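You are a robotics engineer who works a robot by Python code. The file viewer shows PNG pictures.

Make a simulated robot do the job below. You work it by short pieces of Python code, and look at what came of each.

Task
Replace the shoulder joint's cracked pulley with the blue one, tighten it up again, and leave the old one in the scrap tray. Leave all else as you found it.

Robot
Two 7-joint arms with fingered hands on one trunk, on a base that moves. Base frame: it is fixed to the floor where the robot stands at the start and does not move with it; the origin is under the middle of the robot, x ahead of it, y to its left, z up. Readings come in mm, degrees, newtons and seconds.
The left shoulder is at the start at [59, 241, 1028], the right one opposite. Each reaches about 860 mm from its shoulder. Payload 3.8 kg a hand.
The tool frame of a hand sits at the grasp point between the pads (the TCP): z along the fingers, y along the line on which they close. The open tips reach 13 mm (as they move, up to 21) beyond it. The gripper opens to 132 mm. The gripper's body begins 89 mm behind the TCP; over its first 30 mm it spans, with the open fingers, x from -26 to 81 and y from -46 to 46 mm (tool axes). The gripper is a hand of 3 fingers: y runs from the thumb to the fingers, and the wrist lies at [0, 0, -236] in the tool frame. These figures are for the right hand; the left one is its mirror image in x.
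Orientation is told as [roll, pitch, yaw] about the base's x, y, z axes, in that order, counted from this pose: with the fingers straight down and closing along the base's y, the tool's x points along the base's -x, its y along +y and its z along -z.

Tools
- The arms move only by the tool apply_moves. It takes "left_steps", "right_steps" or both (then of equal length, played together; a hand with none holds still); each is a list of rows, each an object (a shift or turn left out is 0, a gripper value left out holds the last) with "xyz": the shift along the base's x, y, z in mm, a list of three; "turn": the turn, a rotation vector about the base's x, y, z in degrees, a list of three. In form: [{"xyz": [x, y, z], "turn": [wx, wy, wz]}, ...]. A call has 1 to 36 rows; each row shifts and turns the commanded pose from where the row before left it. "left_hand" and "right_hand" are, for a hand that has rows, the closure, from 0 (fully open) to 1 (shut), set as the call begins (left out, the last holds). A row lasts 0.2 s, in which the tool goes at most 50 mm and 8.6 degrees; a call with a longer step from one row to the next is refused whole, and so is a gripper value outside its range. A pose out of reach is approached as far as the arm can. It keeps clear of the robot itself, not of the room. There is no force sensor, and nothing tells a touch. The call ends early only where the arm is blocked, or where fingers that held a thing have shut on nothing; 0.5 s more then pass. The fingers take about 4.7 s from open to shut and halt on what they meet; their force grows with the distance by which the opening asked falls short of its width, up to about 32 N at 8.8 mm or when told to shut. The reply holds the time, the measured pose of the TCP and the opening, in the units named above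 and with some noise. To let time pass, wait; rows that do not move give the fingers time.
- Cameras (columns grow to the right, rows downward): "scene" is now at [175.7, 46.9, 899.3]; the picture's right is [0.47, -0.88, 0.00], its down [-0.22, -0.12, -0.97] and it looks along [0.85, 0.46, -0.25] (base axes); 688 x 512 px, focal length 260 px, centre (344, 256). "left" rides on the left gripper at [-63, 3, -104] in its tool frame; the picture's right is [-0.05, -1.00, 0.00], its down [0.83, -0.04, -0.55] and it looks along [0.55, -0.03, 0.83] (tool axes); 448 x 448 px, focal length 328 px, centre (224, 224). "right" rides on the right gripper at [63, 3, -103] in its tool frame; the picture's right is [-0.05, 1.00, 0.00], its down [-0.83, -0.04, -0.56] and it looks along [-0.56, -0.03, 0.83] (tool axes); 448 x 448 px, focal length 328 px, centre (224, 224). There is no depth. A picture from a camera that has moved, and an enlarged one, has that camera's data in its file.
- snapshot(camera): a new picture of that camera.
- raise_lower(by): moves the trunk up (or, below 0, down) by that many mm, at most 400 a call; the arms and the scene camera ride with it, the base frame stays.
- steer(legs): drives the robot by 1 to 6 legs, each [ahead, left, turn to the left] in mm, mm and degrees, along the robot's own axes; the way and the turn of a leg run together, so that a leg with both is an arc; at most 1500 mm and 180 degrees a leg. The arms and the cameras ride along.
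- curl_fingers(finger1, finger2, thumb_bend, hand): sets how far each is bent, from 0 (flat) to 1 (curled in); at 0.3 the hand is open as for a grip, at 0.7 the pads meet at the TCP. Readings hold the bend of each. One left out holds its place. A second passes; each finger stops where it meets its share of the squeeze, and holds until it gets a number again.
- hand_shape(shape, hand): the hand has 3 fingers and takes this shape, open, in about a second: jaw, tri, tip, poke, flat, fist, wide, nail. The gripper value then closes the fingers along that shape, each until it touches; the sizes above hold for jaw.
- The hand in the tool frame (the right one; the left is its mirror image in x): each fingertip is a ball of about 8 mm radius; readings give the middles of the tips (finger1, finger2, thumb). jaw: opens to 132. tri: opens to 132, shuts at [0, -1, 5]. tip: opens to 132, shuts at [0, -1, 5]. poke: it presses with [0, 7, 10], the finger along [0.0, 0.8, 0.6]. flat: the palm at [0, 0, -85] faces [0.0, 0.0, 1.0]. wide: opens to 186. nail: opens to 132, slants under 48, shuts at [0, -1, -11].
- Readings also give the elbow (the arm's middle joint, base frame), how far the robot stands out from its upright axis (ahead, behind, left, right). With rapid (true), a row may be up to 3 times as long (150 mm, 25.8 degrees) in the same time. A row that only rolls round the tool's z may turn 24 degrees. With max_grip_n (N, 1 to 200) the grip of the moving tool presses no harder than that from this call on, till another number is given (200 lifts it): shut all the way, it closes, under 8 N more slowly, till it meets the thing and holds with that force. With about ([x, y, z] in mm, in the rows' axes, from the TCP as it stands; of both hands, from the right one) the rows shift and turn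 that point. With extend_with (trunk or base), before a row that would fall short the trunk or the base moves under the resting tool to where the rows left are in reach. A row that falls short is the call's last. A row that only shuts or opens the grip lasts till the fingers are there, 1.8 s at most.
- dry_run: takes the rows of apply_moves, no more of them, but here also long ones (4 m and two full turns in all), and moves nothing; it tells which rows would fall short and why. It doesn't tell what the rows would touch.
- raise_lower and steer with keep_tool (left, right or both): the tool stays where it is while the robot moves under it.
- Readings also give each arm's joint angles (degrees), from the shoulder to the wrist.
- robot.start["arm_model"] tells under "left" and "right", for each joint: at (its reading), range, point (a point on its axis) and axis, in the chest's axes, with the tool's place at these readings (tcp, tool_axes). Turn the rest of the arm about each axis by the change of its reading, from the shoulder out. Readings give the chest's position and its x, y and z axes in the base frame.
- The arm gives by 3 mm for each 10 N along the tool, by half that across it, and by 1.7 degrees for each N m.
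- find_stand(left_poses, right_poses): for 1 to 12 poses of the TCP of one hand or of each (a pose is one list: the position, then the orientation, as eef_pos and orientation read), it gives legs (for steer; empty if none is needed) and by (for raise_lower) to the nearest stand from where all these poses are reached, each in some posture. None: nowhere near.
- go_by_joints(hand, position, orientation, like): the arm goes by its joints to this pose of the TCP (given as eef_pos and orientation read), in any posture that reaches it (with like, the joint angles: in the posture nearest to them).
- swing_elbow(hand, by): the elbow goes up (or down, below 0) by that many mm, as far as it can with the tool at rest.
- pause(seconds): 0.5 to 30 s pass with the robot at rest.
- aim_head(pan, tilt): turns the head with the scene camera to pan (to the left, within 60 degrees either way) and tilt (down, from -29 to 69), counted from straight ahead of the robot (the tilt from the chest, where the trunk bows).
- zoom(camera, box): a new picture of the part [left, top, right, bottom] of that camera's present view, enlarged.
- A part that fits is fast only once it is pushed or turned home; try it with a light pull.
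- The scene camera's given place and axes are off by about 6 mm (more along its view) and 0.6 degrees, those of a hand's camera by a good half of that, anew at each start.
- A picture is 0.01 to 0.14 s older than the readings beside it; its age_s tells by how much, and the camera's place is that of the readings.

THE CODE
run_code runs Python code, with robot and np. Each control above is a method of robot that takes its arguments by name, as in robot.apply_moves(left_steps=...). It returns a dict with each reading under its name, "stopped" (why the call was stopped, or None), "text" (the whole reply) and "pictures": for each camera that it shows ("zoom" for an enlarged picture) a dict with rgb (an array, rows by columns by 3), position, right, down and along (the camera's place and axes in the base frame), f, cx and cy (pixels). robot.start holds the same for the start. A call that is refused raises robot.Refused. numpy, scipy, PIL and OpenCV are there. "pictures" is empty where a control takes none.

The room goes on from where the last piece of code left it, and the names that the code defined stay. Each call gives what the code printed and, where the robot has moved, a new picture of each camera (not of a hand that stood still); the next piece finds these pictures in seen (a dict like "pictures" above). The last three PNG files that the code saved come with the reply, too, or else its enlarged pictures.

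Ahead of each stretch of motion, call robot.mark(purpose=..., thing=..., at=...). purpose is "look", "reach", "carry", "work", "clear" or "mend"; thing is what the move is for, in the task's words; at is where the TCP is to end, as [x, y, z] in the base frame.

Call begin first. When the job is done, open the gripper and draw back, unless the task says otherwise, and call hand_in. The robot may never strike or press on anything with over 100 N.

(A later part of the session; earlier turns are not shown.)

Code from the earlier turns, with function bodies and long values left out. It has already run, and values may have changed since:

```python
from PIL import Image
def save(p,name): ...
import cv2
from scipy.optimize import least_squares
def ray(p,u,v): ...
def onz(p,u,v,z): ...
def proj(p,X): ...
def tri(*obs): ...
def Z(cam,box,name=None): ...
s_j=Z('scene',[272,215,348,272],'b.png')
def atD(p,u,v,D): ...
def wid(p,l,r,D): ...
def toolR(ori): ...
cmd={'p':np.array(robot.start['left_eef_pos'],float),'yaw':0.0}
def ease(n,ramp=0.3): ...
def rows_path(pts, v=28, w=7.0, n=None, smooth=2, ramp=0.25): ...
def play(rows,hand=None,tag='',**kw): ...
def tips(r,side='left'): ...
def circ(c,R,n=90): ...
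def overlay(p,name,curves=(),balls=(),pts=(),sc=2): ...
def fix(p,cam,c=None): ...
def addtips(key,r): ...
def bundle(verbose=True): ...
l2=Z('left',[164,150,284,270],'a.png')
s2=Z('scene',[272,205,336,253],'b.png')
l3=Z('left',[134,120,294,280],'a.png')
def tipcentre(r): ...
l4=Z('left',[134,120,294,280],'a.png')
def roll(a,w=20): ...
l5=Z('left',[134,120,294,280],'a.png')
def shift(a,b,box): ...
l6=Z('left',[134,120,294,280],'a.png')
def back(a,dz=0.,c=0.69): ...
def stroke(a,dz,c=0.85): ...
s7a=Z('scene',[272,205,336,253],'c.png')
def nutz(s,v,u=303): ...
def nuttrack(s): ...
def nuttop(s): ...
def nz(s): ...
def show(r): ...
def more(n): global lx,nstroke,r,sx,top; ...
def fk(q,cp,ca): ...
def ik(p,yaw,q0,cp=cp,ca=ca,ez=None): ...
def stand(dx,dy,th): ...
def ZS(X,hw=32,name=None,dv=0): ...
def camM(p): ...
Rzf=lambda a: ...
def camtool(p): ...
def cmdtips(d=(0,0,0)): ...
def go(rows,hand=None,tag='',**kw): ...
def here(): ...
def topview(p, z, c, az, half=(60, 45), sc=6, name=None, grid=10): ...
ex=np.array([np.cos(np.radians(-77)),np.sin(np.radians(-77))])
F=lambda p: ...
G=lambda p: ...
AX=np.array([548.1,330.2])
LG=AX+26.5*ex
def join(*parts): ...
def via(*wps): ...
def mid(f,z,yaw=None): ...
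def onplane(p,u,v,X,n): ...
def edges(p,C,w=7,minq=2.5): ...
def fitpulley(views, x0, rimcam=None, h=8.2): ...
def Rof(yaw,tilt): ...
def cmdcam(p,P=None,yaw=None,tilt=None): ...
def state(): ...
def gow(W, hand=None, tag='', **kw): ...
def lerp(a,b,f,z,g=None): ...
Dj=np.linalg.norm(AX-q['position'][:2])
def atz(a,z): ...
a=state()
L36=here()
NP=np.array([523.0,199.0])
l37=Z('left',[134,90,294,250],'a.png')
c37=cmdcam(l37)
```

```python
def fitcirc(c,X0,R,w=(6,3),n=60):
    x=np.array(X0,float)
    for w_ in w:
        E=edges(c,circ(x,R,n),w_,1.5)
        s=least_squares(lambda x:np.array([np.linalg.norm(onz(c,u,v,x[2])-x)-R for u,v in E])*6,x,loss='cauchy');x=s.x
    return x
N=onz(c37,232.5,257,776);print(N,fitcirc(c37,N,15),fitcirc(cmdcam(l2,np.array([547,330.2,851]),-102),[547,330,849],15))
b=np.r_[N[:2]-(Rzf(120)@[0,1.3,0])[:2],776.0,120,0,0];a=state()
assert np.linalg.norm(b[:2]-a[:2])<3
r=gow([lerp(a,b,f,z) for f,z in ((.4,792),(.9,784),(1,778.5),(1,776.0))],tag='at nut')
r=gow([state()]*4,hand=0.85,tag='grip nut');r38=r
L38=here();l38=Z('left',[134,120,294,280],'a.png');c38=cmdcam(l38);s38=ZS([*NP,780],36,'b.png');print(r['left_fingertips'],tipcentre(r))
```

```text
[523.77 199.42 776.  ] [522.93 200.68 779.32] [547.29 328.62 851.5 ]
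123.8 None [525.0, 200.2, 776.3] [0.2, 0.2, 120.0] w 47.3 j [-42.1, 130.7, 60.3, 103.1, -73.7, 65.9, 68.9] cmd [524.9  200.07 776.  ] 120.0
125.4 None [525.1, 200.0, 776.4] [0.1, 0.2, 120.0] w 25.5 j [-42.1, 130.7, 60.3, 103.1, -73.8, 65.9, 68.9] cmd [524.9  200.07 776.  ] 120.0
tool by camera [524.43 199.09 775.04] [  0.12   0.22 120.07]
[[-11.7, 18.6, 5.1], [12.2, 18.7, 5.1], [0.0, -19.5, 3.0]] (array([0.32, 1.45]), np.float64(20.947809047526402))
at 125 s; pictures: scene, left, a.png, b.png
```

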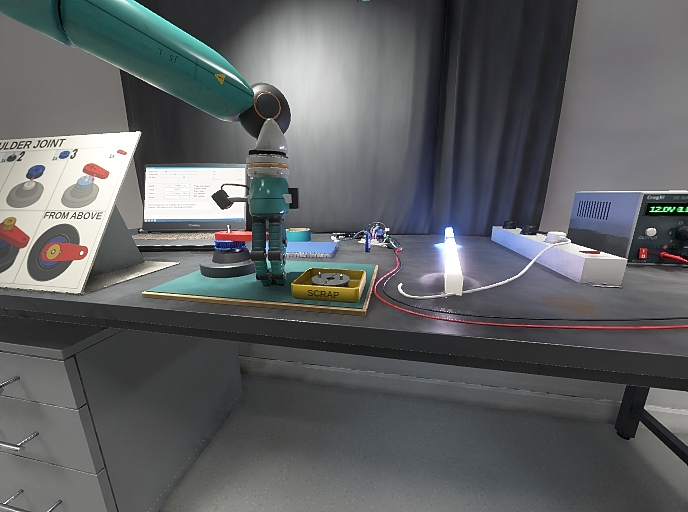

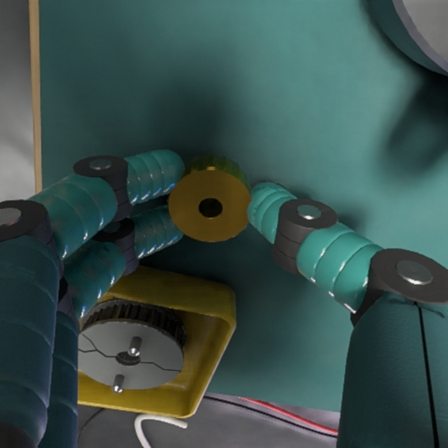

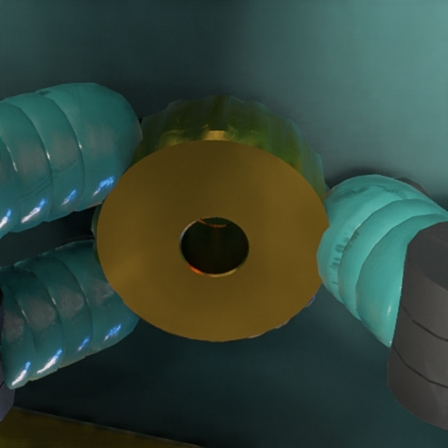

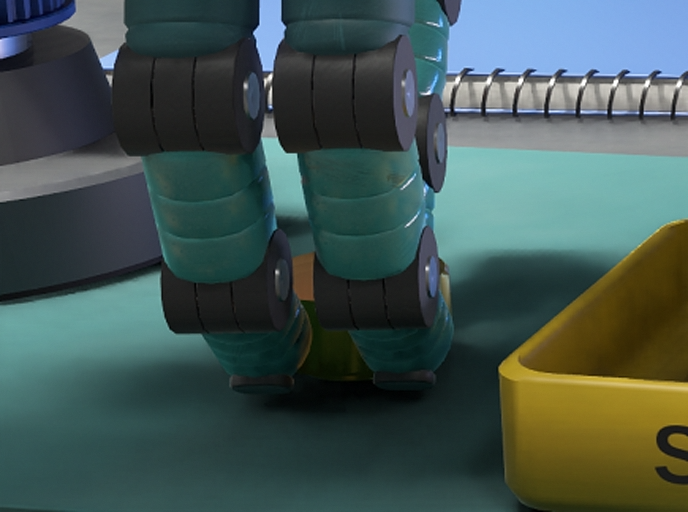

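```python
offN=Rzf(120).T@(onz(c38,214.5,246.5,777.1)-cmd['p']);print(offN)
Pn=AX-(Rzf(232)@offN)[:2]
robot.mark(purpose='carry',thing='thumb nut onto the stud',at=[*Pn.tolist(),853])
x0,y0=cmd['p'][:2]
rows=rows_path([[x0,y0,810,122],[x0,y0+5,884,150],[*Pn,886,226],[*Pn,865,232]],v=26,w=8.3,ramp=.15)
r=go(rows,tag='nut over stud')
L39=here();l39=Z('left',[134,120,294,280],'a.png');c39=cmdcam(l39);s39=ZS([*AX,850],30,'b.png')
```

```text
[0.15 1.31 1.1 ]
129.2 None [547.3, 331.0, 865.0] [-0.2, -0.1, -127.9] w 25.3 j [-31.1, 122.9, 56.3, 83.7, -67.4, 81.8, 155.9] cmd [547.16 331.12 865.  ] 232.0
tool by camera [546.92 329.   865.75] [  -0.19   -0.15 -127.86]
at 129 s; pictures: scene, left, a.png, b.png
```

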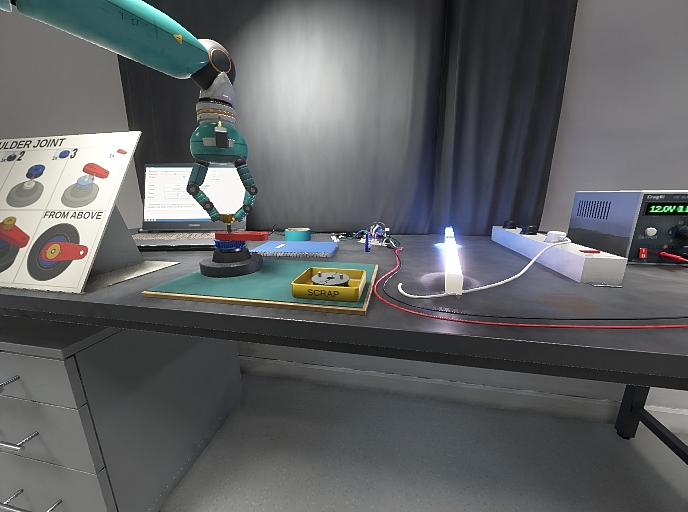

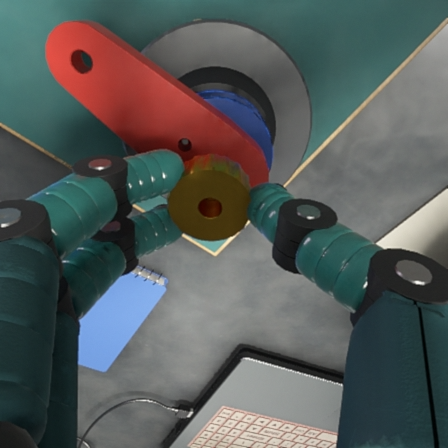

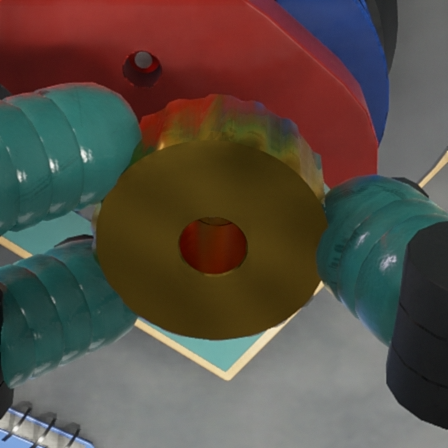

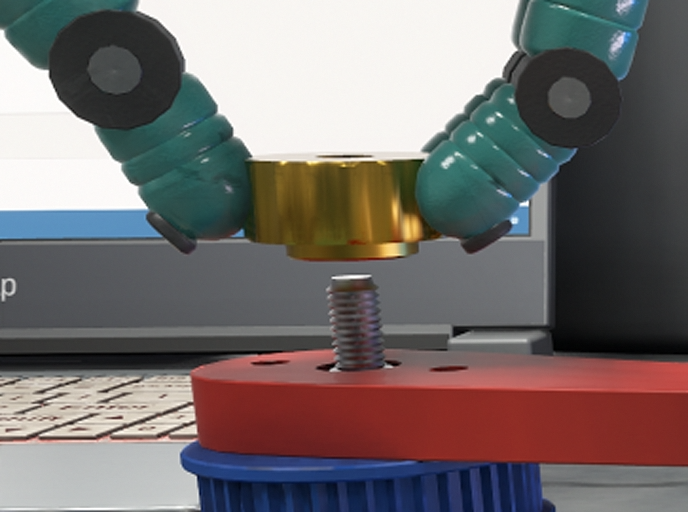

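```python
q=G(s39)
print('stud',atD(q,351,277,Dj),'boss',atD(q,352.5,254,Dj),'nut hole',tri((c39,213.5,245.5),(q,346,156)))
print('lpin',onz(c39,142,69,832.7),'lhole',onz(cmdcam(L39),81.5,61.5,832.7),tri((c39,142,69),(q,448.5,369)))
c36=cmdcam(L36,np.array([553.95,303.68,856]),13.5)
topview(c36,832.7,LG,-77,(75,35),6,'a.png');
```

```text
stud [548.02 330.26 847.29] boss [548.49 329.89 851.01] nut hole (array([548.23, 329.35, 866.84]), [0.5, 0.5])
lpin [550.74 313.61 832.7 ] lhole [561.8  265.78 832.7 ] (array([550.92, 313.42, 832.79]), [0.26, 0.26])
at 129 s; pictures: a.png
```

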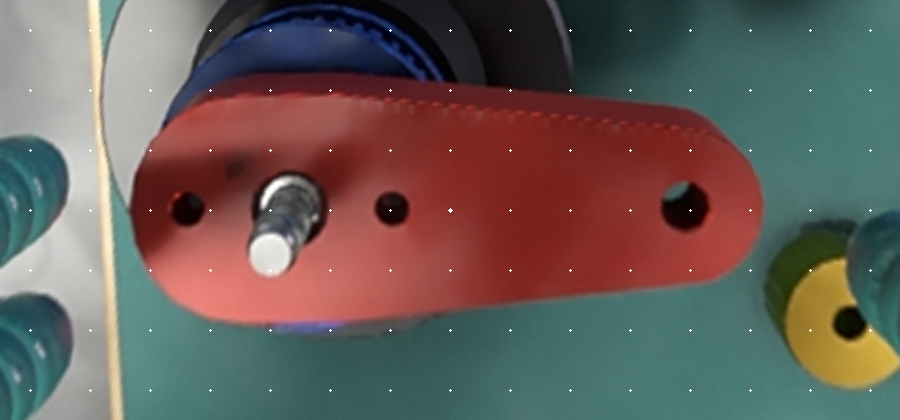

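```python
a=state();a[:2]+=[-0.8,0.25]
r=gow([atz(a,z) for z in (863.5,861.5,859.5,857.5)],tag='nut on stud')
L40=here();l40=Z('left',[134,120,294,280],'a.png');s40=ZS([*AX,845],30,'b.png')
```

```text
130.2 None [545.9, 330.9, 857.8] [-0.1, 0.0, -128.0] w 25.3 j [-31.6, 122.8, 55.7, 84.2, -67.5, 80.6, 156.0] cmd [546.36 331.37 857.5 ] 232.0
tool by camera [546.67 330.17 857.36] [  -0.08   -0.22 -127.86]
at 130 s; pictures: scene, left, a.png, b.png
```

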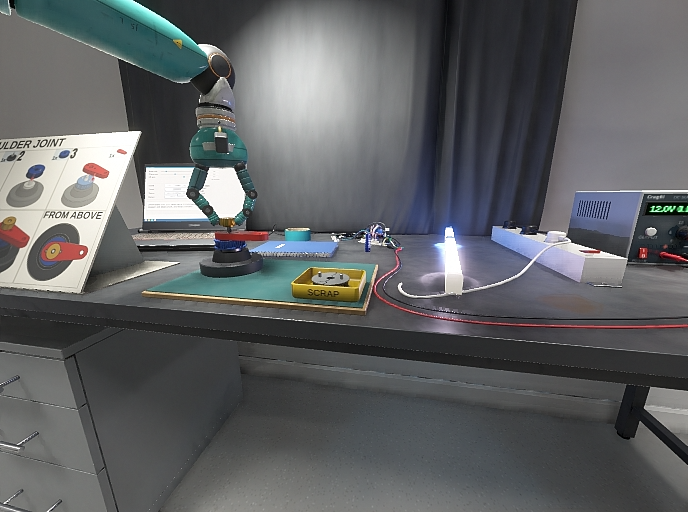

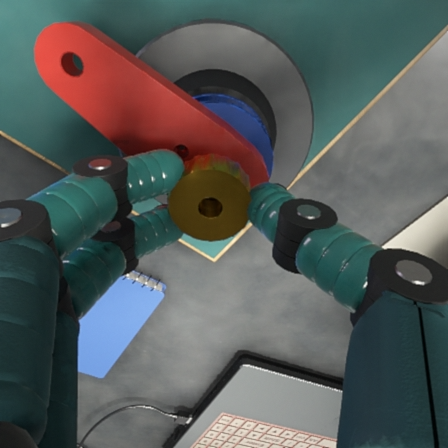

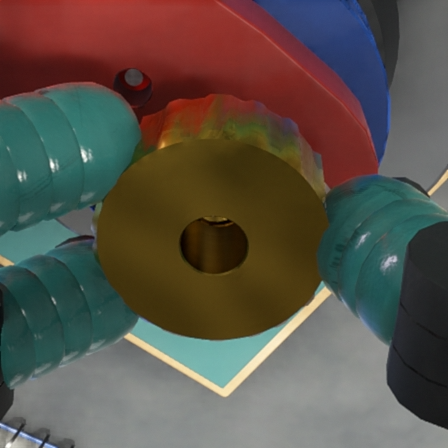

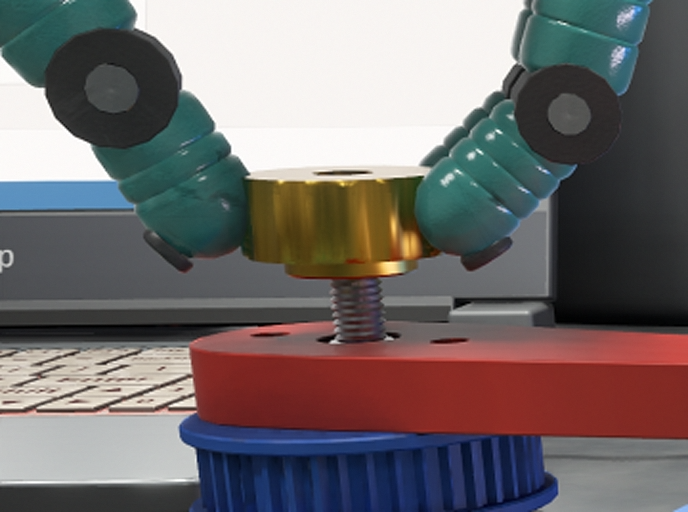

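```python
print('top',atD(G(s40),343,173,Dj))
robot.mark(purpose='work',thing='thumb nut: screw on and tighten',at=[*AX.tolist(),849.5])
a=state();r=gow([atz(a,z) for z in (855,852.8,851.4)],tag='nut to thread')
l41=Z('left',[134,120,294,280]);s41=ZS([*AX,845],30,'c.png')
AXC=a[:2]+(Rzf(232)@offN)[:2];print(AXC)
n=18;s_=ease(n,.2);W=[]
for f in s_[1:]:
    y=232-322*f;W.append(np.r_[AXC-(Rzf(y)@offN)[:2],851.4-1.1*f,y,0,0])
rows=[{'xyz':(b[:3]-a_[:3]).tolist(),'turn':[0,0,float(b[3]-a_[3])]} for a_,b in zip([state()]+W[:-1],W)]
t=robot.dry_run(left_steps=rows)['text'];print(t,max(abs(e['turn'][2]) for e in rows));assert t.startswith('every')
r=play(rows,tag='screw 1',rapid=True)
L42=here();l42=Z('left',[134,120,294,280],'a.png');s42=ZS([*AX,845],30,'b.png')
```

```text
top [548.05 330.24 859.44]
131.0 None [546.9, 332.2, 852.3] [0.0, 0.0, -127.9] w 25.0 j [-32.1, 122.9, 55.3, 84.4, -67.4, 79.6, 155.9] cmd [546.36 331.37 851.4 ] 232.0
[547.3  330.45]
every row is in reach
left fingertips at the last pose, as now bent (base frame): [[565.0, 318.0, 845.0], [565.0, 342.0, 845.0], [526.0, 330.0, 847.0]] 22.29230769230773
134.9 None [546.7, 330.8, 850.9] [0.4, -0.2, -89.9] w 25.0 j [-44.2, 121.3, 70.2, 84.6, -71.4, 81.8, -164.8] cmd [545.99 330.6  850.3 ] -90.0
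tool by camera [545.67 330.48 851.45] [  0.37  -0.12 -89.91]
at 135 s; pictures: scene, left, c.png, a.png, b.png
```

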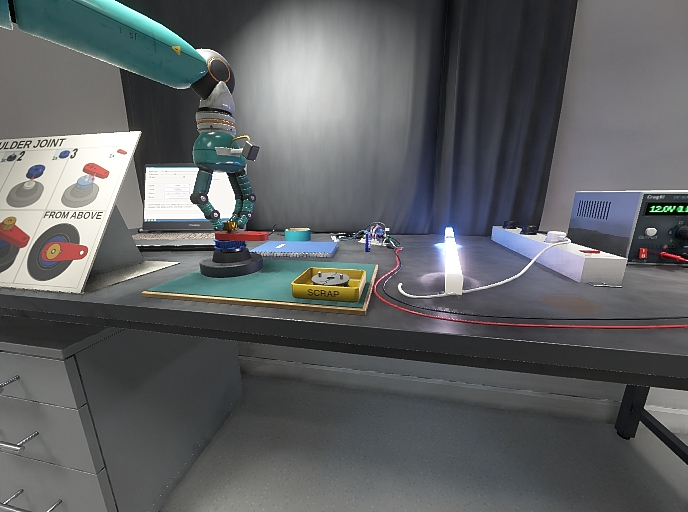

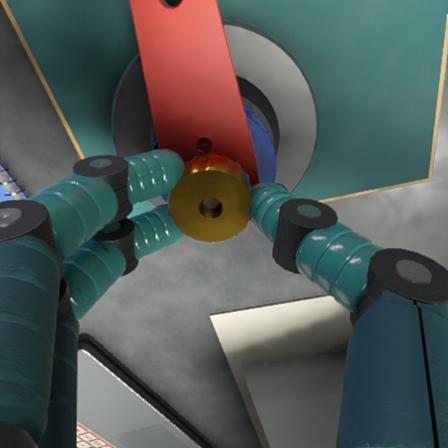

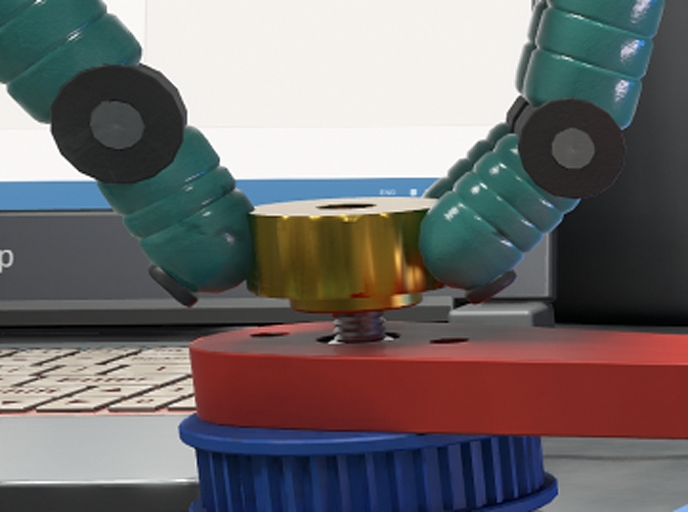

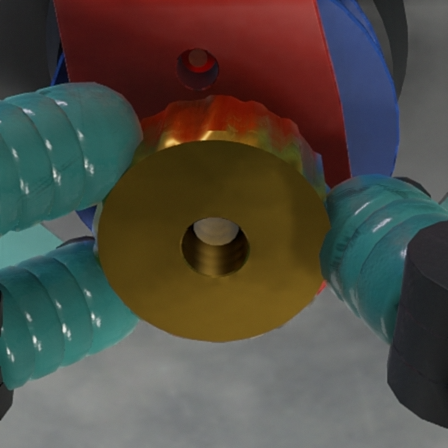

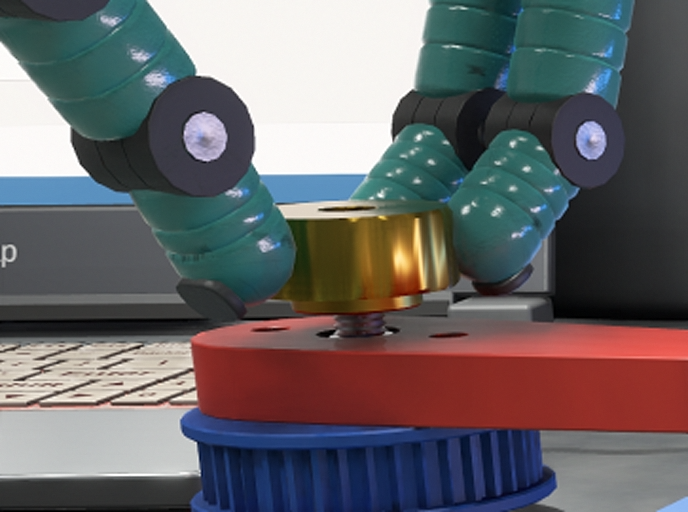

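```python
print('top',atD(G(s41),346,206.5,Dj),atD(G(s42),346,208.5,Dj))
AXS=np.array([547.5,330.4])
def windback(z,yaw=232):
    d=np.r_[AXS,z]-cmd['p']
    return go([{},{'xyz':d.tolist()}]+roll(yaw-cmd['yaw'],23),hand=0.69,tag='wind back')
r=windback(851.8);r=stroke(-322,-1.2);assert not r['stopped']
s43=ZS([*AX,845],30,'c.png')
r=windback(850.9);r=stroke(-322,-1.2)
L44=here();l44=Z('left',[134,120,294,280],'a.png');s44=ZS([*AX,845],30,'b.png')
```

```text
top [547.97 330.3  854.07] [547.75 330.3  853.11]
139.6 None [546.3, 329.1, 850.4] [0.0, 0.1, -127.8] w 41.6 j [-33.3, 122.8, 56.9, 84.5, -67.9, 79.7, 156.5] cmd [547.5 330.4 851.8] 232.0
144.5 None [546.3, 330.7, 850.1] [0.0, -0.2, -90.3] w 25.6 j [-41.2, 121.9, 66.3, 84.4, -70.2, 81.1, -165.5] cmd [547.5 330.4 850.6] -90.0
149.4 None [548.5, 329.4, 850.5] [-0.1, 0.0, -127.8] w 42.5 j [-33.2, 123.0, 56.4, 84.3, -67.7, 79.5, 156.4] cmd [547.5 330.4 850.9] 232.0
154.5 None [545.7, 331.0, 849.2] [-0.1, -0.1, -90.4] w 26.4 j [-42.3, 121.9, 67.5, 84.2, -70.5, 81.4, -165.5] cmd [547.5 330.4 849.7] -90.0
tool by camera [545.92 330.48 849.29] [ -0.05  -0.19 -90.28]
at 155 s; pictures: scene, c.png, a.png, b.png
```

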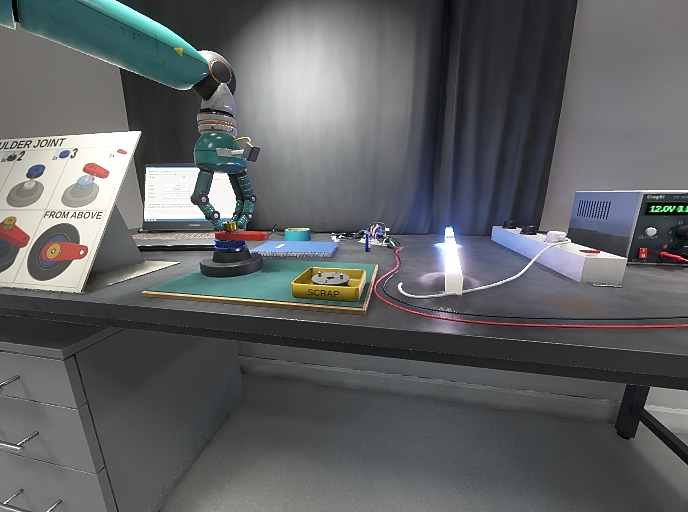

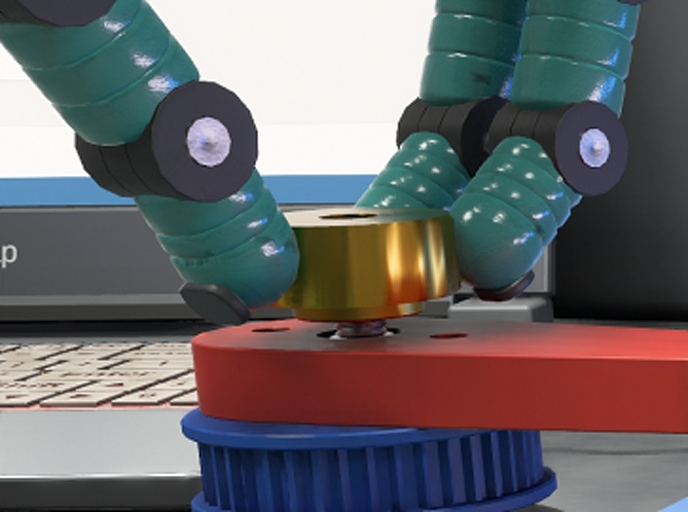

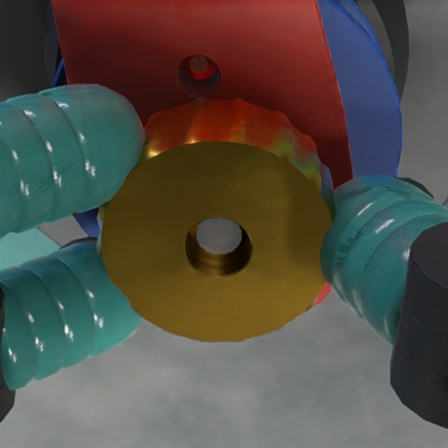

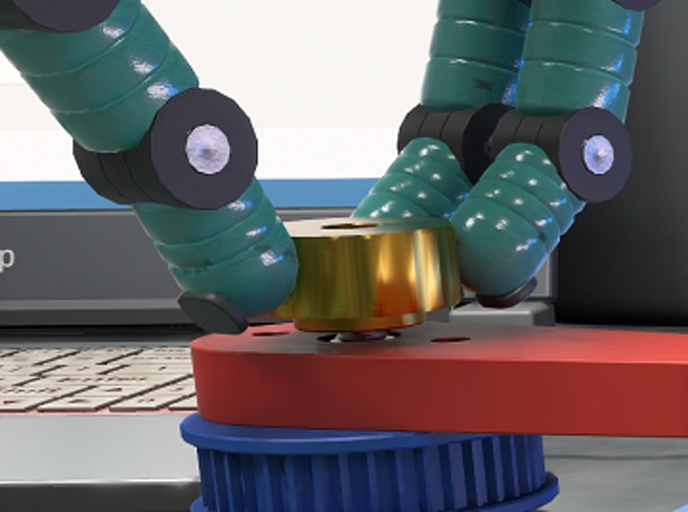

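```python
r=windback(850.6);r=stroke(-322,-0.9)
L45=here();l45=Z('left',[134,120,294,280],'a.png');s45=ZS([*AX,845],30,'b.png');s45w=ZS([*LG,815],60,'c.png')
```

```text
159.2 None [547.5, 329.6, 852.1] [0.1, 0.0, -127.8] w 41.6 j [-31.9, 123.1, 54.7, 84.4, -67.1, 79.0, 156.0] cmd [547.5 330.4 850.6] 232.0
164.0 None [546.6, 329.8, 849.8] [-0.1, 0.2, -90.1] w 26.5 j [-42.2, 122.0, 67.2, 84.4, -70.7, 81.1, -165.0] cmd [547.5 330.4 849.7] -90.0
tool by camera [547.01 330.44 849.38] [  0.     0.07 -90.01]
at 164 s; pictures: scene, a.png, b.png, c.png
```

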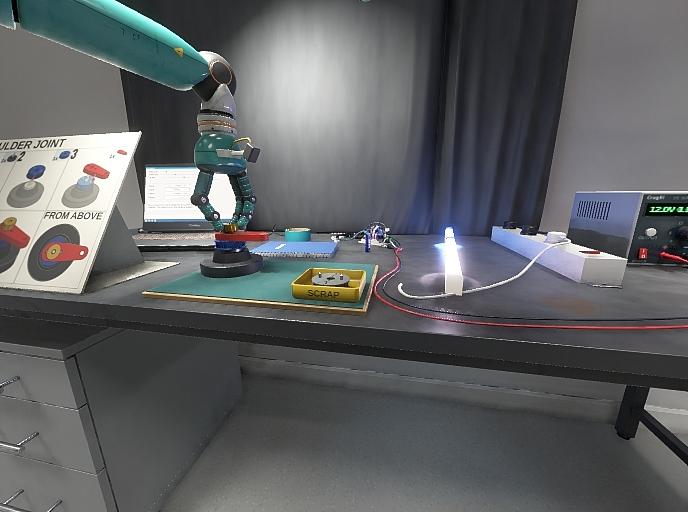

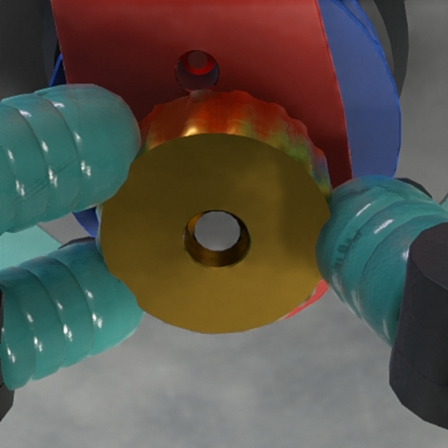

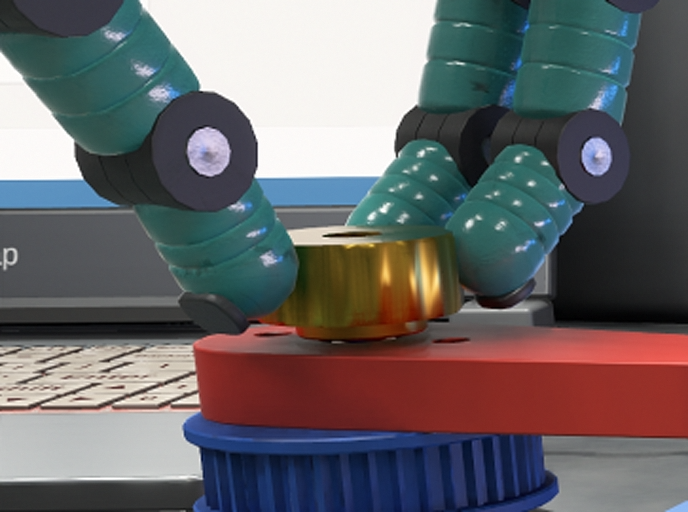

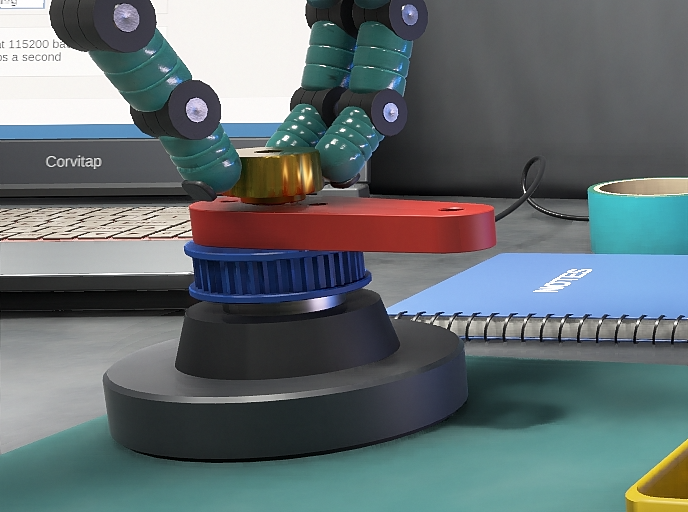

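```python
r=windback(849.4,160)
rows=[{},{},{},{'turn':[0,0,-8]}]+[{'turn':[0,0,-20]}]*6+[{'turn':[0,0,-7],'xyz':[0,0,-.3]}]
r=go(rows,hand=0.87,tag='run down')
L46=here();l46=Z('left',[154,140,274,260],'a.png');s46=ZS([*AX,845],30,'b.png');s46w=ZS([*LG,815],60,'c.png');print(r['left_fingertips'])
```

```text
168.2 None [548.2, 329.2, 850.1] [0.1, 0.1, 159.9] w 41.3 j [-33.4, 122.8, 56.7, 84.6, -67.8, 79.3, 84.2] cmd [547.5 330.4 849.4] 160.0
171.5 None [546.7, 329.4, 849.3] [0.1, 0.0, 24.8] w 28.0 j [-39.1, 122.4, 63.5, 84.4, -69.7, 80.3, -50.2] cmd [547.5 330.4 849.1] 25.0
tool by camera [547.77 329.99 847.31] [ 0.06 -0.09 24.88]
[[-12.0, 17.4, 3.9], [11.9, 18.7, 4.4], [0.4, -20.2, 3.3]]
at 171 s; pictures: scene, left, a.png, b.png, c.png
```

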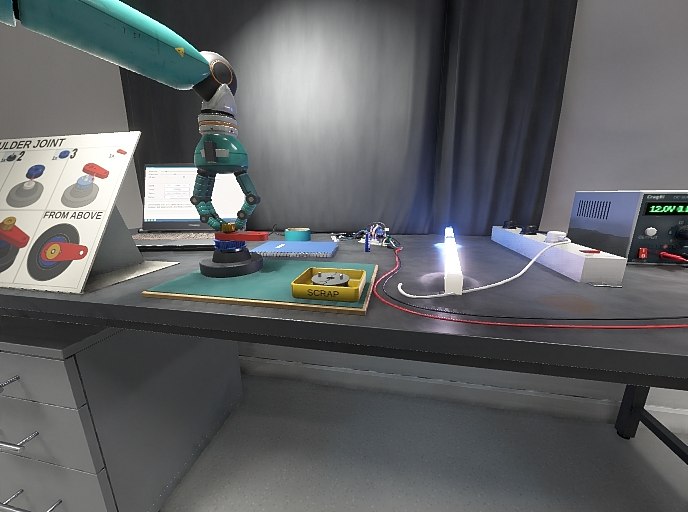

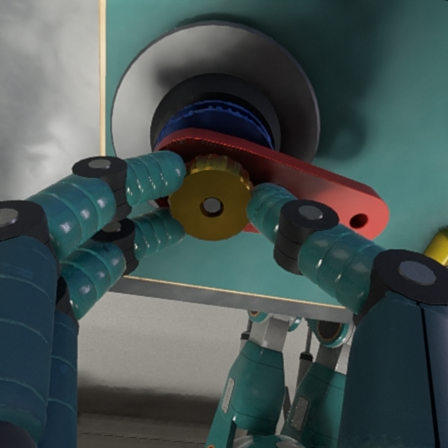

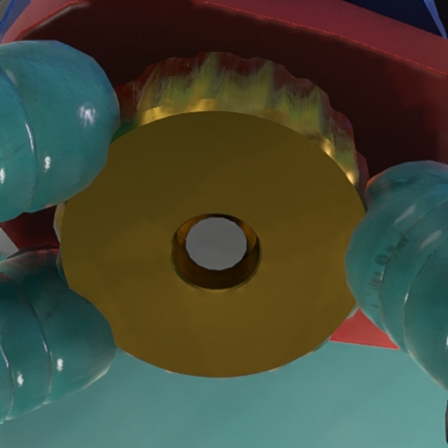

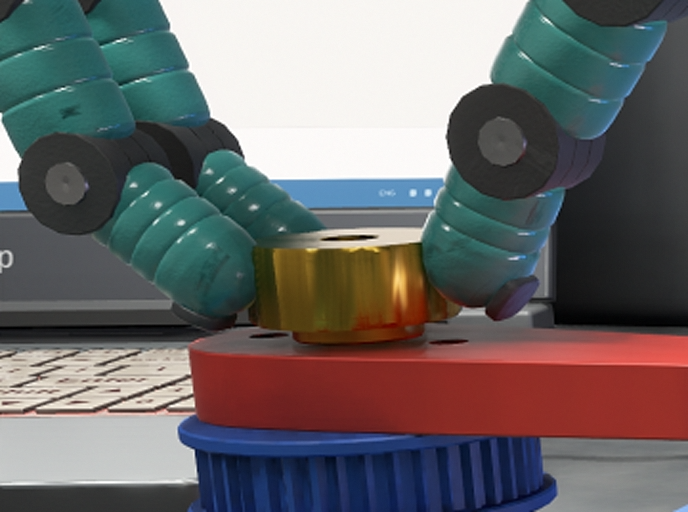

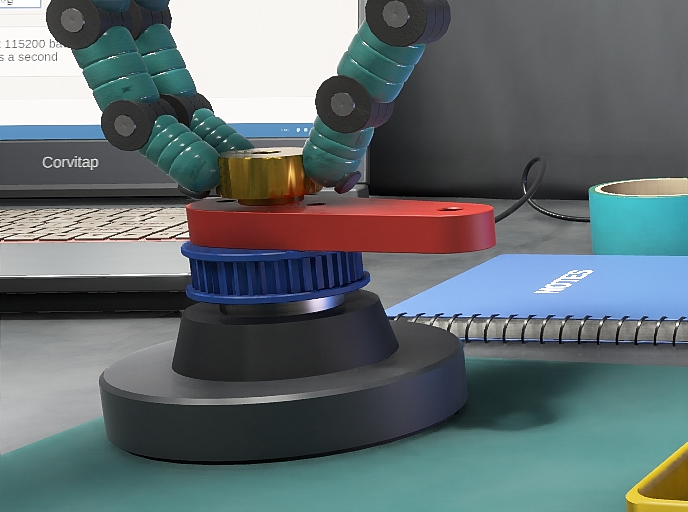

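```python
def linkaz(p):
    im=topview(cmdcam(p),832.7,AX+66.1*ex,-77,(14,26),8,grid=0).astype(float)
    red=(im[...,0]>1.6*im[...,1])&(im[...,0]>np.percentile(im[...,0][im[...,0]>1.6*im[...,1]],50)*.7)
    n,lab,st,ce=cv2.connectedComponentsWithStats((~red).astype(np.uint8))
    c=[ce[i] for i in range(1,n) if 1800<st[i,4]<4500 and 45<st[i,2]<80 and 45<st[i,3]<80]
    return [round(-77+np.degrees((26-(y+.5)/8)/66.1),2) for x,y in c]
print(linkaz(L46))
def tighten(a):
    global r,lx,sx,Lx
    n=int(np.ceil(abs(a)/8));r=go([{'turn':[0,0,a/n]}]*n,tag='tighten')
    Lx=here();lx=Z('left',[154,140,274,260],'a.png');sx=ZS([*AX,845],30,'b.png');print(r['left_fingertips'],r['left_bend'],'link',linkaz(Lx));return lx,sx
l47,s47=tighten(-22)
```

```text
[np.float64(-78.23)]
172.4 None [546.5, 329.2, 849.4] [0.1, 0.0, 3.4] w 28.0 j [-38.7, 122.4, 62.9, 84.4, -69.5, 80.4, -71.7] cmd [547.5 330.4 849.1] 3.0
tool by camera [547.51 329.59 848.48] [ 0.08 -0.02  3.42]
[[-12.0, 17.4, 3.9], [11.9, 18.7, 4.4], [0.4, -20.2, 3.3]] [0.64, 0.64, 0.62] link [np.float64(-78.25)]
at 172 s; pictures: scene, left, a.png, b.png
```

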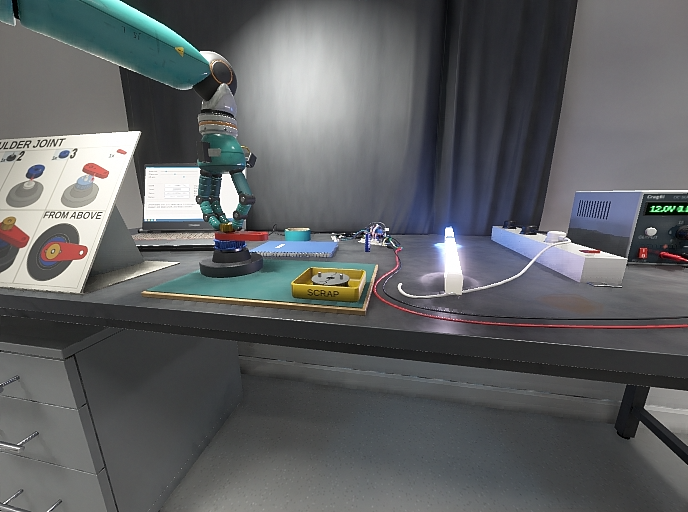

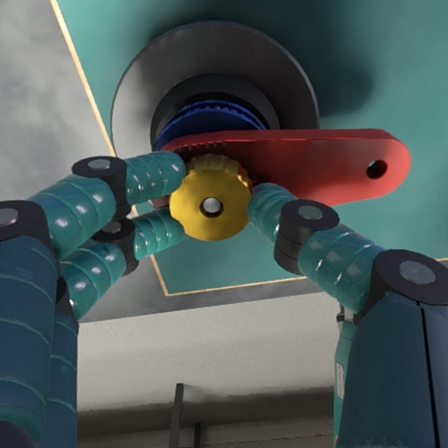

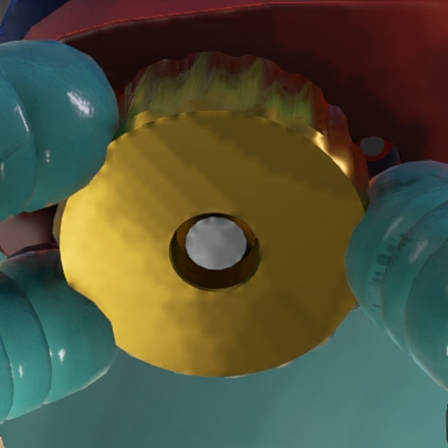

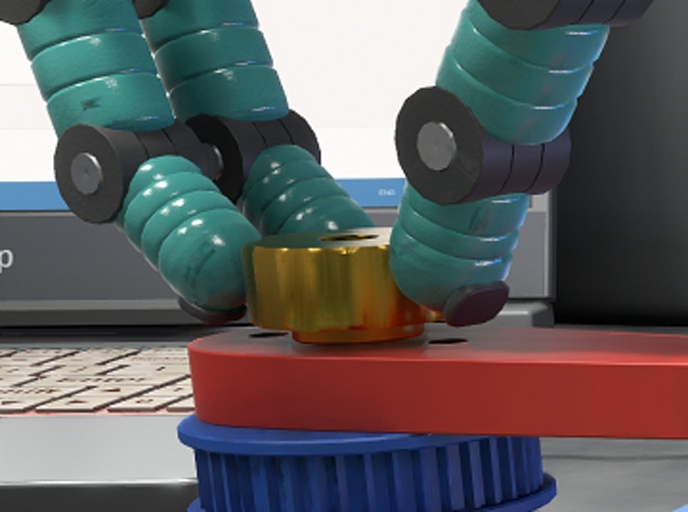

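```python
l48,s48=tighten(-20)
def strip(l): return cv2.resize(np.clip(np.asarray(l['rgb'])[35:200,100:380].astype(float)*1.8,0,255).astype(np.uint8),None,fx=2,fy=2,interpolation=cv2.INTER_CUBIC)
Image.fromarray(np.vstack([strip(l) for l in (l46,l47,l48)])).save('c.png')
```

```text
173.4 None [545.2, 330.4, 847.1] [0.0, 0.1, -16.4] w 27.0 j [-43.0, 121.7, 68.4, 84.5, -70.9, 81.6, -91.4] cmd [547.5 330.4 849.1] -17.0
tool by camera [544.84 331.02 848.43] [  0.07   0.13 -16.3 ]
[[-12.9, 20.5, 3.4], [12.4, 15.0, 3.1], [0.4, -20.2, 3.3]] [0.63, 0.66, 0.62] link [np.float64(-76.25)]
at 173 s; pictures: scene, left, a.png, b.png, c.png
```

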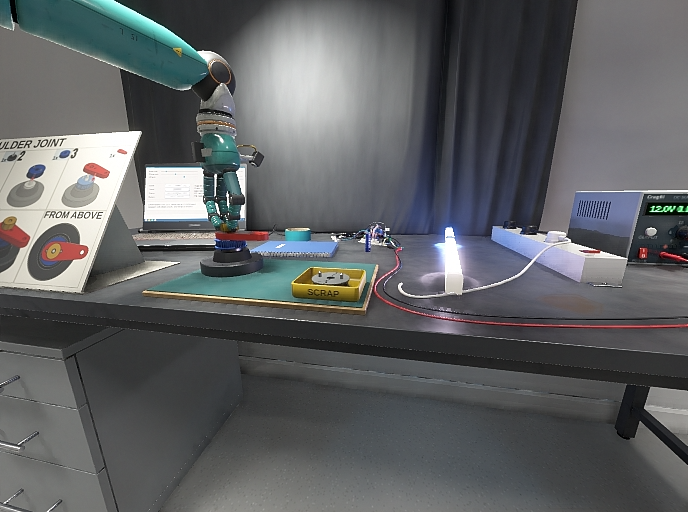

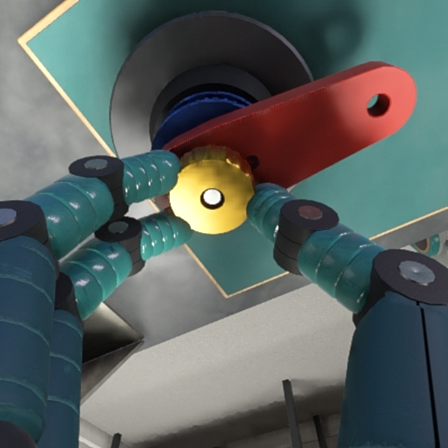

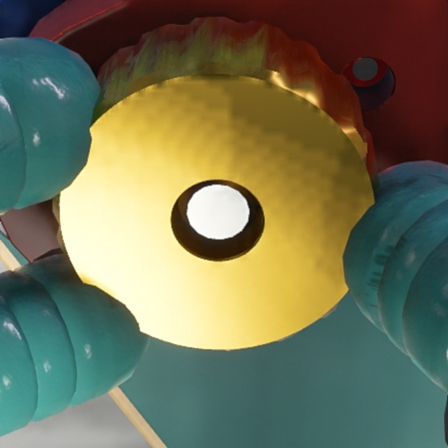

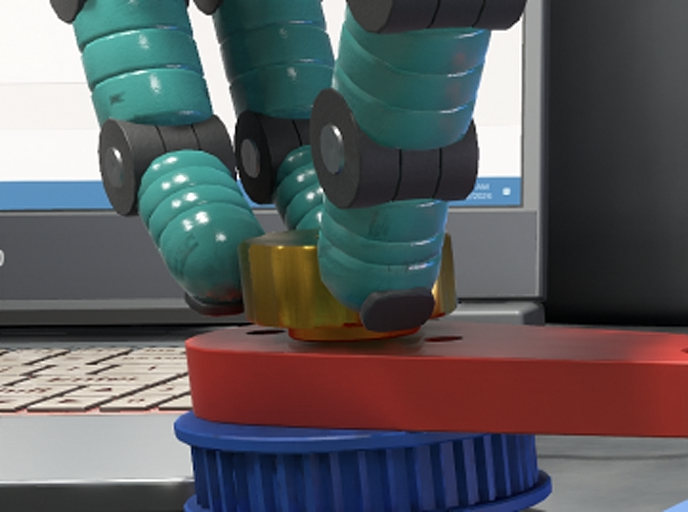

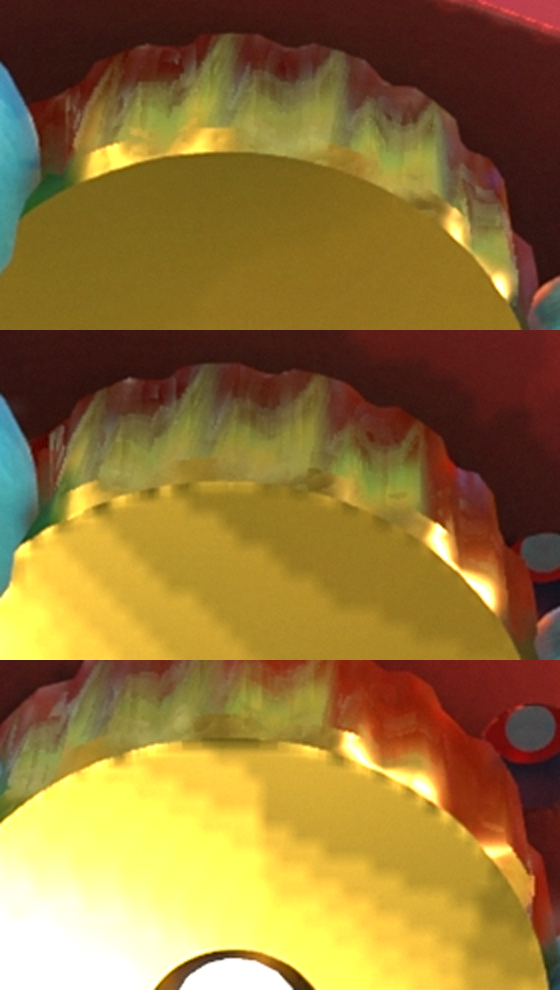

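```python
def unwrap(l,hole,dz):
    c=cmdcam(l,np.zeros(3),0,[0,0]);C=onz(c,*hole,dz)
    th=np.radians(np.linspace(75,-75,901));z=np.linspace(-17,1,130)
    Gd=C+np.stack([15.7*np.cos(th)[None]+0*z[:,None],15.7*np.sin(th)[None]+0*z[:,None],z[:,None]+0*th[None]],-1);uv=(proj(c,Gd)-.5).astype(np.float32)
    im=cv2.remap(np.asarray(l['rgb']).astype(np.uint8),uv[...,0],uv[...,1],cv2.INTER_CUBIC);im=np.clip(255*(im/255.)**.7*1.2,0,255).astype(np.uint8)
    im[:6,::60]=255;print(C);return im
Image.fromarray(np.vstack([unwrap(l3,(215.5,243.5),-.5),unwrap(l4,(216.5,246.5),-.4),unwrap(l5,(218,247.5),0),unwrap(l6,(219,248),0),unwrap(l46,(215.5,252),0),unwrap(l47,(215,252),0),unwrap(l48,(217.5,220.5),0)])).save('a.png')
Image.fromarray(np.vstack([cv2.resize(np.asarray(s['rgb']).astype(np.uint8)[220:355,225:480],None,fx=3,fy=2.5,interpolation=cv2.INTER_CUBIC) for s in (s46,s47,s48)])).save('b.png')
```

```text
[-0.34  1.2  -0.5 ]
[-0.74  1.06 -0.4 ]
[-0.65  0.85  0.  ]
[-0.72  0.72  0.  ]
[-0.27  0.91  0.  ]
[-0.27  0.96  0.  ]
[3.34 0.8  0.  ]
at 173 s; pictures: a.png, b.png
```

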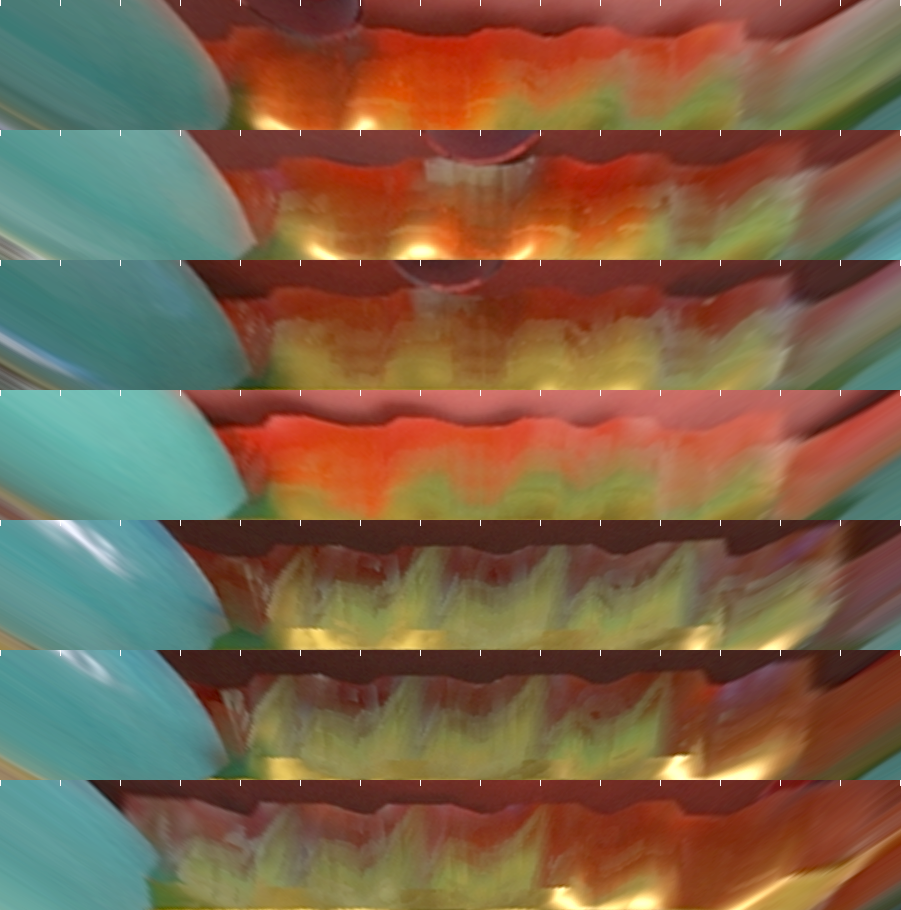

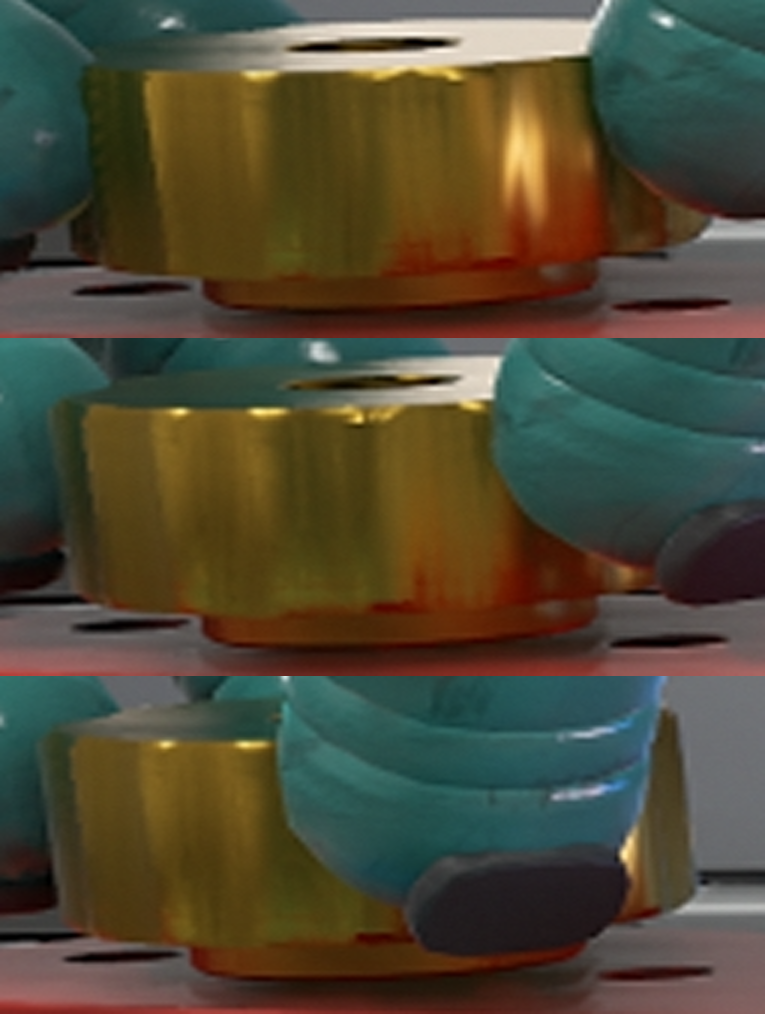

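```python
def blob(s,u,v,w=26,h=7,ch=0):
    a=np.asarray(s['rgb']).astype(float)[int(v-h):int(v+h+1),int(u-w):int(u+w+1),ch];m=np.clip(np.percentile(a,60)*.85-a,0,None)
    ys,xs=np.mgrid[:a.shape[0],:a.shape[1]];return (xs*m).sum()/m.sum()+int(u-w)+.5,(ys*m).sum()/m.sum()+int(v-h)+.5
def vedge(s,u,v,h=5,w=12):
    a=np.asarray(s['rgb']).astype(float)[int(v-h):int(v+h+1),int(u-w):int(u+w+1)].mean(1);g=np.linalg.norm(np.diff(a,axis=0),axis=1)**3
    return (g*np.arange(len(g))).sum()/g.sum()+int(v-h)+1
def heights(s,A,h1,h2,top,bot):
    q=G(s);o=q['position'][:2];zs=[atD(q,*blob(s,*h),np.linalg.norm(A+k*17*ex-o))[2] for h,k in ((h1,-1),(h2,1))];D=np.linalg.norm(A-o)
    zt=atD(q,top[0],vedge(s,*top),D-15.2)[2];zb=atD(q,bot[0],vedge(s,*bot),D-10.3)[2]
    return np.array([np.mean(zs),zt-np.mean(zs),zb-np.mean(zs)])
A0=np.array([547.3,330.1])
print('start',heights(s2,A0,(211,301),(402,307),(303,217),(306,309)),heights(s_j,A0,(178,163.5),(339,168),(254,92),(257,170)))
print('after first unscrewing stroke (+1.11)',heights(s7a,A0,(210,301),(401,307),(302,209),(305,302)))
print('before last stroke (+0.53)',heights(s45,AX,(272,335),(452,340),(352,242),(360,340)))
print('now',heights(s46,AX,(268,336),(449,342),(350,247),(358,343)),heights(s47,AX,(267,335),(448,341),(350,247),(358,343)))
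```

```text
start [832.88  16.05   0.52] [832.8   16.2    0.63]
after first unscrewing stroke (+1.11) [832.79  17.15   1.71]
before last stroke (+0.53) [832.48  17.63   1.26]
now [832.76  16.2    0.74] [832.8   16.36   0.65]
at 173 s; pictures: none, as the robot has not moved
```

```python
robot.mark(purpose='work',thing='thumb nut: light pull to check',at=[*AXS.tolist(),851.1])
r=go([{'xyz':[0,0,1]},{'xyz':[0,0,1]}],tag='pull check')
s49=ZS([*AX,845],30,'b.png');s49w=ZS([*LG,815],60,'c.png');print(r['left_fingertips'])
```

```text
173.8 None [545.2, 330.4, 847.3] [0.0, 0.1, -16.4] w 26.9 j [-43.0, 121.7, 68.4, 84.5, -70.9, 81.6, -91.3] cmd [547.5 330.4 851.1] -17.0
[[-12.9, 20.5, 3.4], [12.4, 15.0, 3.1], [0.4, -20.2, 3.3]]
at 174 s; pictures: scene, b.png, c.png
```

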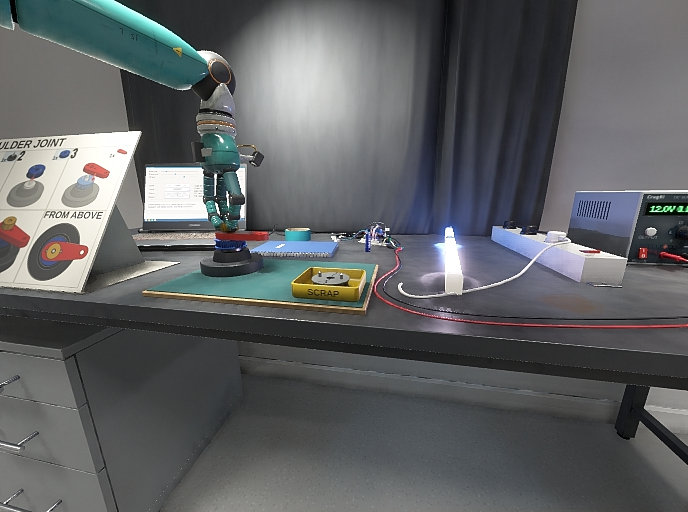

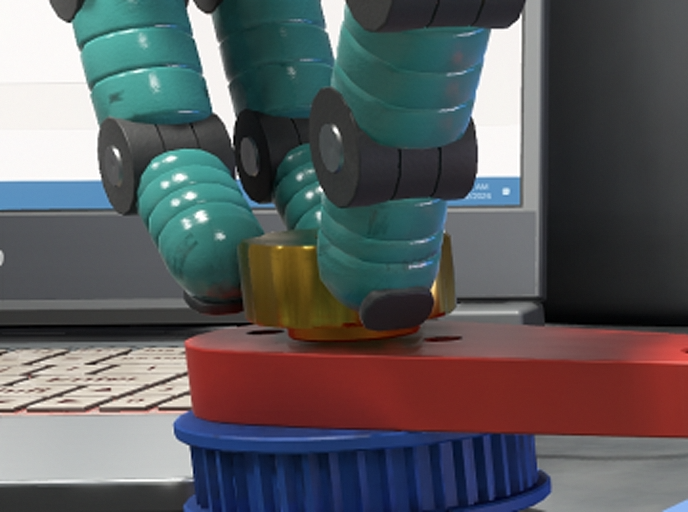

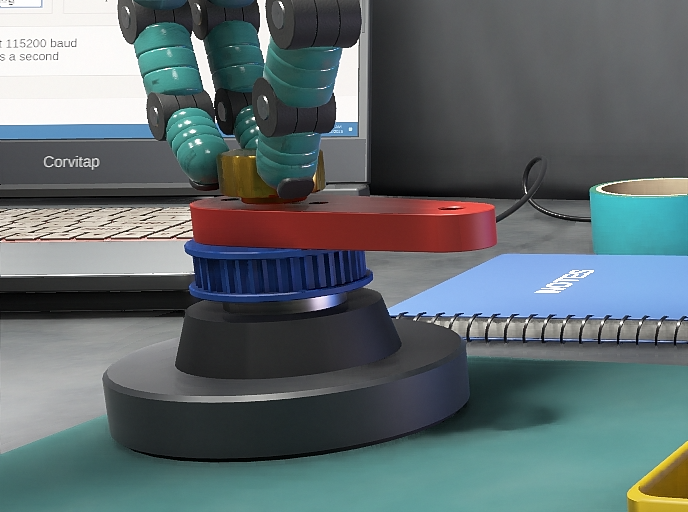

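```python
robot.mark(purpose='clear',thing='shoulder joint',at=[510,275,970])
rows=[{},{},{},{}]+rows_path([[547.5,330.4,925,-17],[510,275,970,-10]],v=24,ramp=.3)+[{}]
r=go(rows,hand=0.0,tag='draw back')
s50=ZS([*LG,815],60,'a.png');s50b=ZS([*AX,845],30,'b.png');s50c=ZS([540,220,790],150,'c.png')
print(r['left_width'])
```

```text
178.2 None [510.1, 274.2, 970.4] [0.1, 0.0, -10.2] w 132.0 j [-26.0, 120.2, 73.4, 91.6, -68.2, 100.4, -73.6] cmd [510. 275. 970.] -10.0
132.0
at 178 s; pictures: scene, left, a.png, b.png, c.png
```

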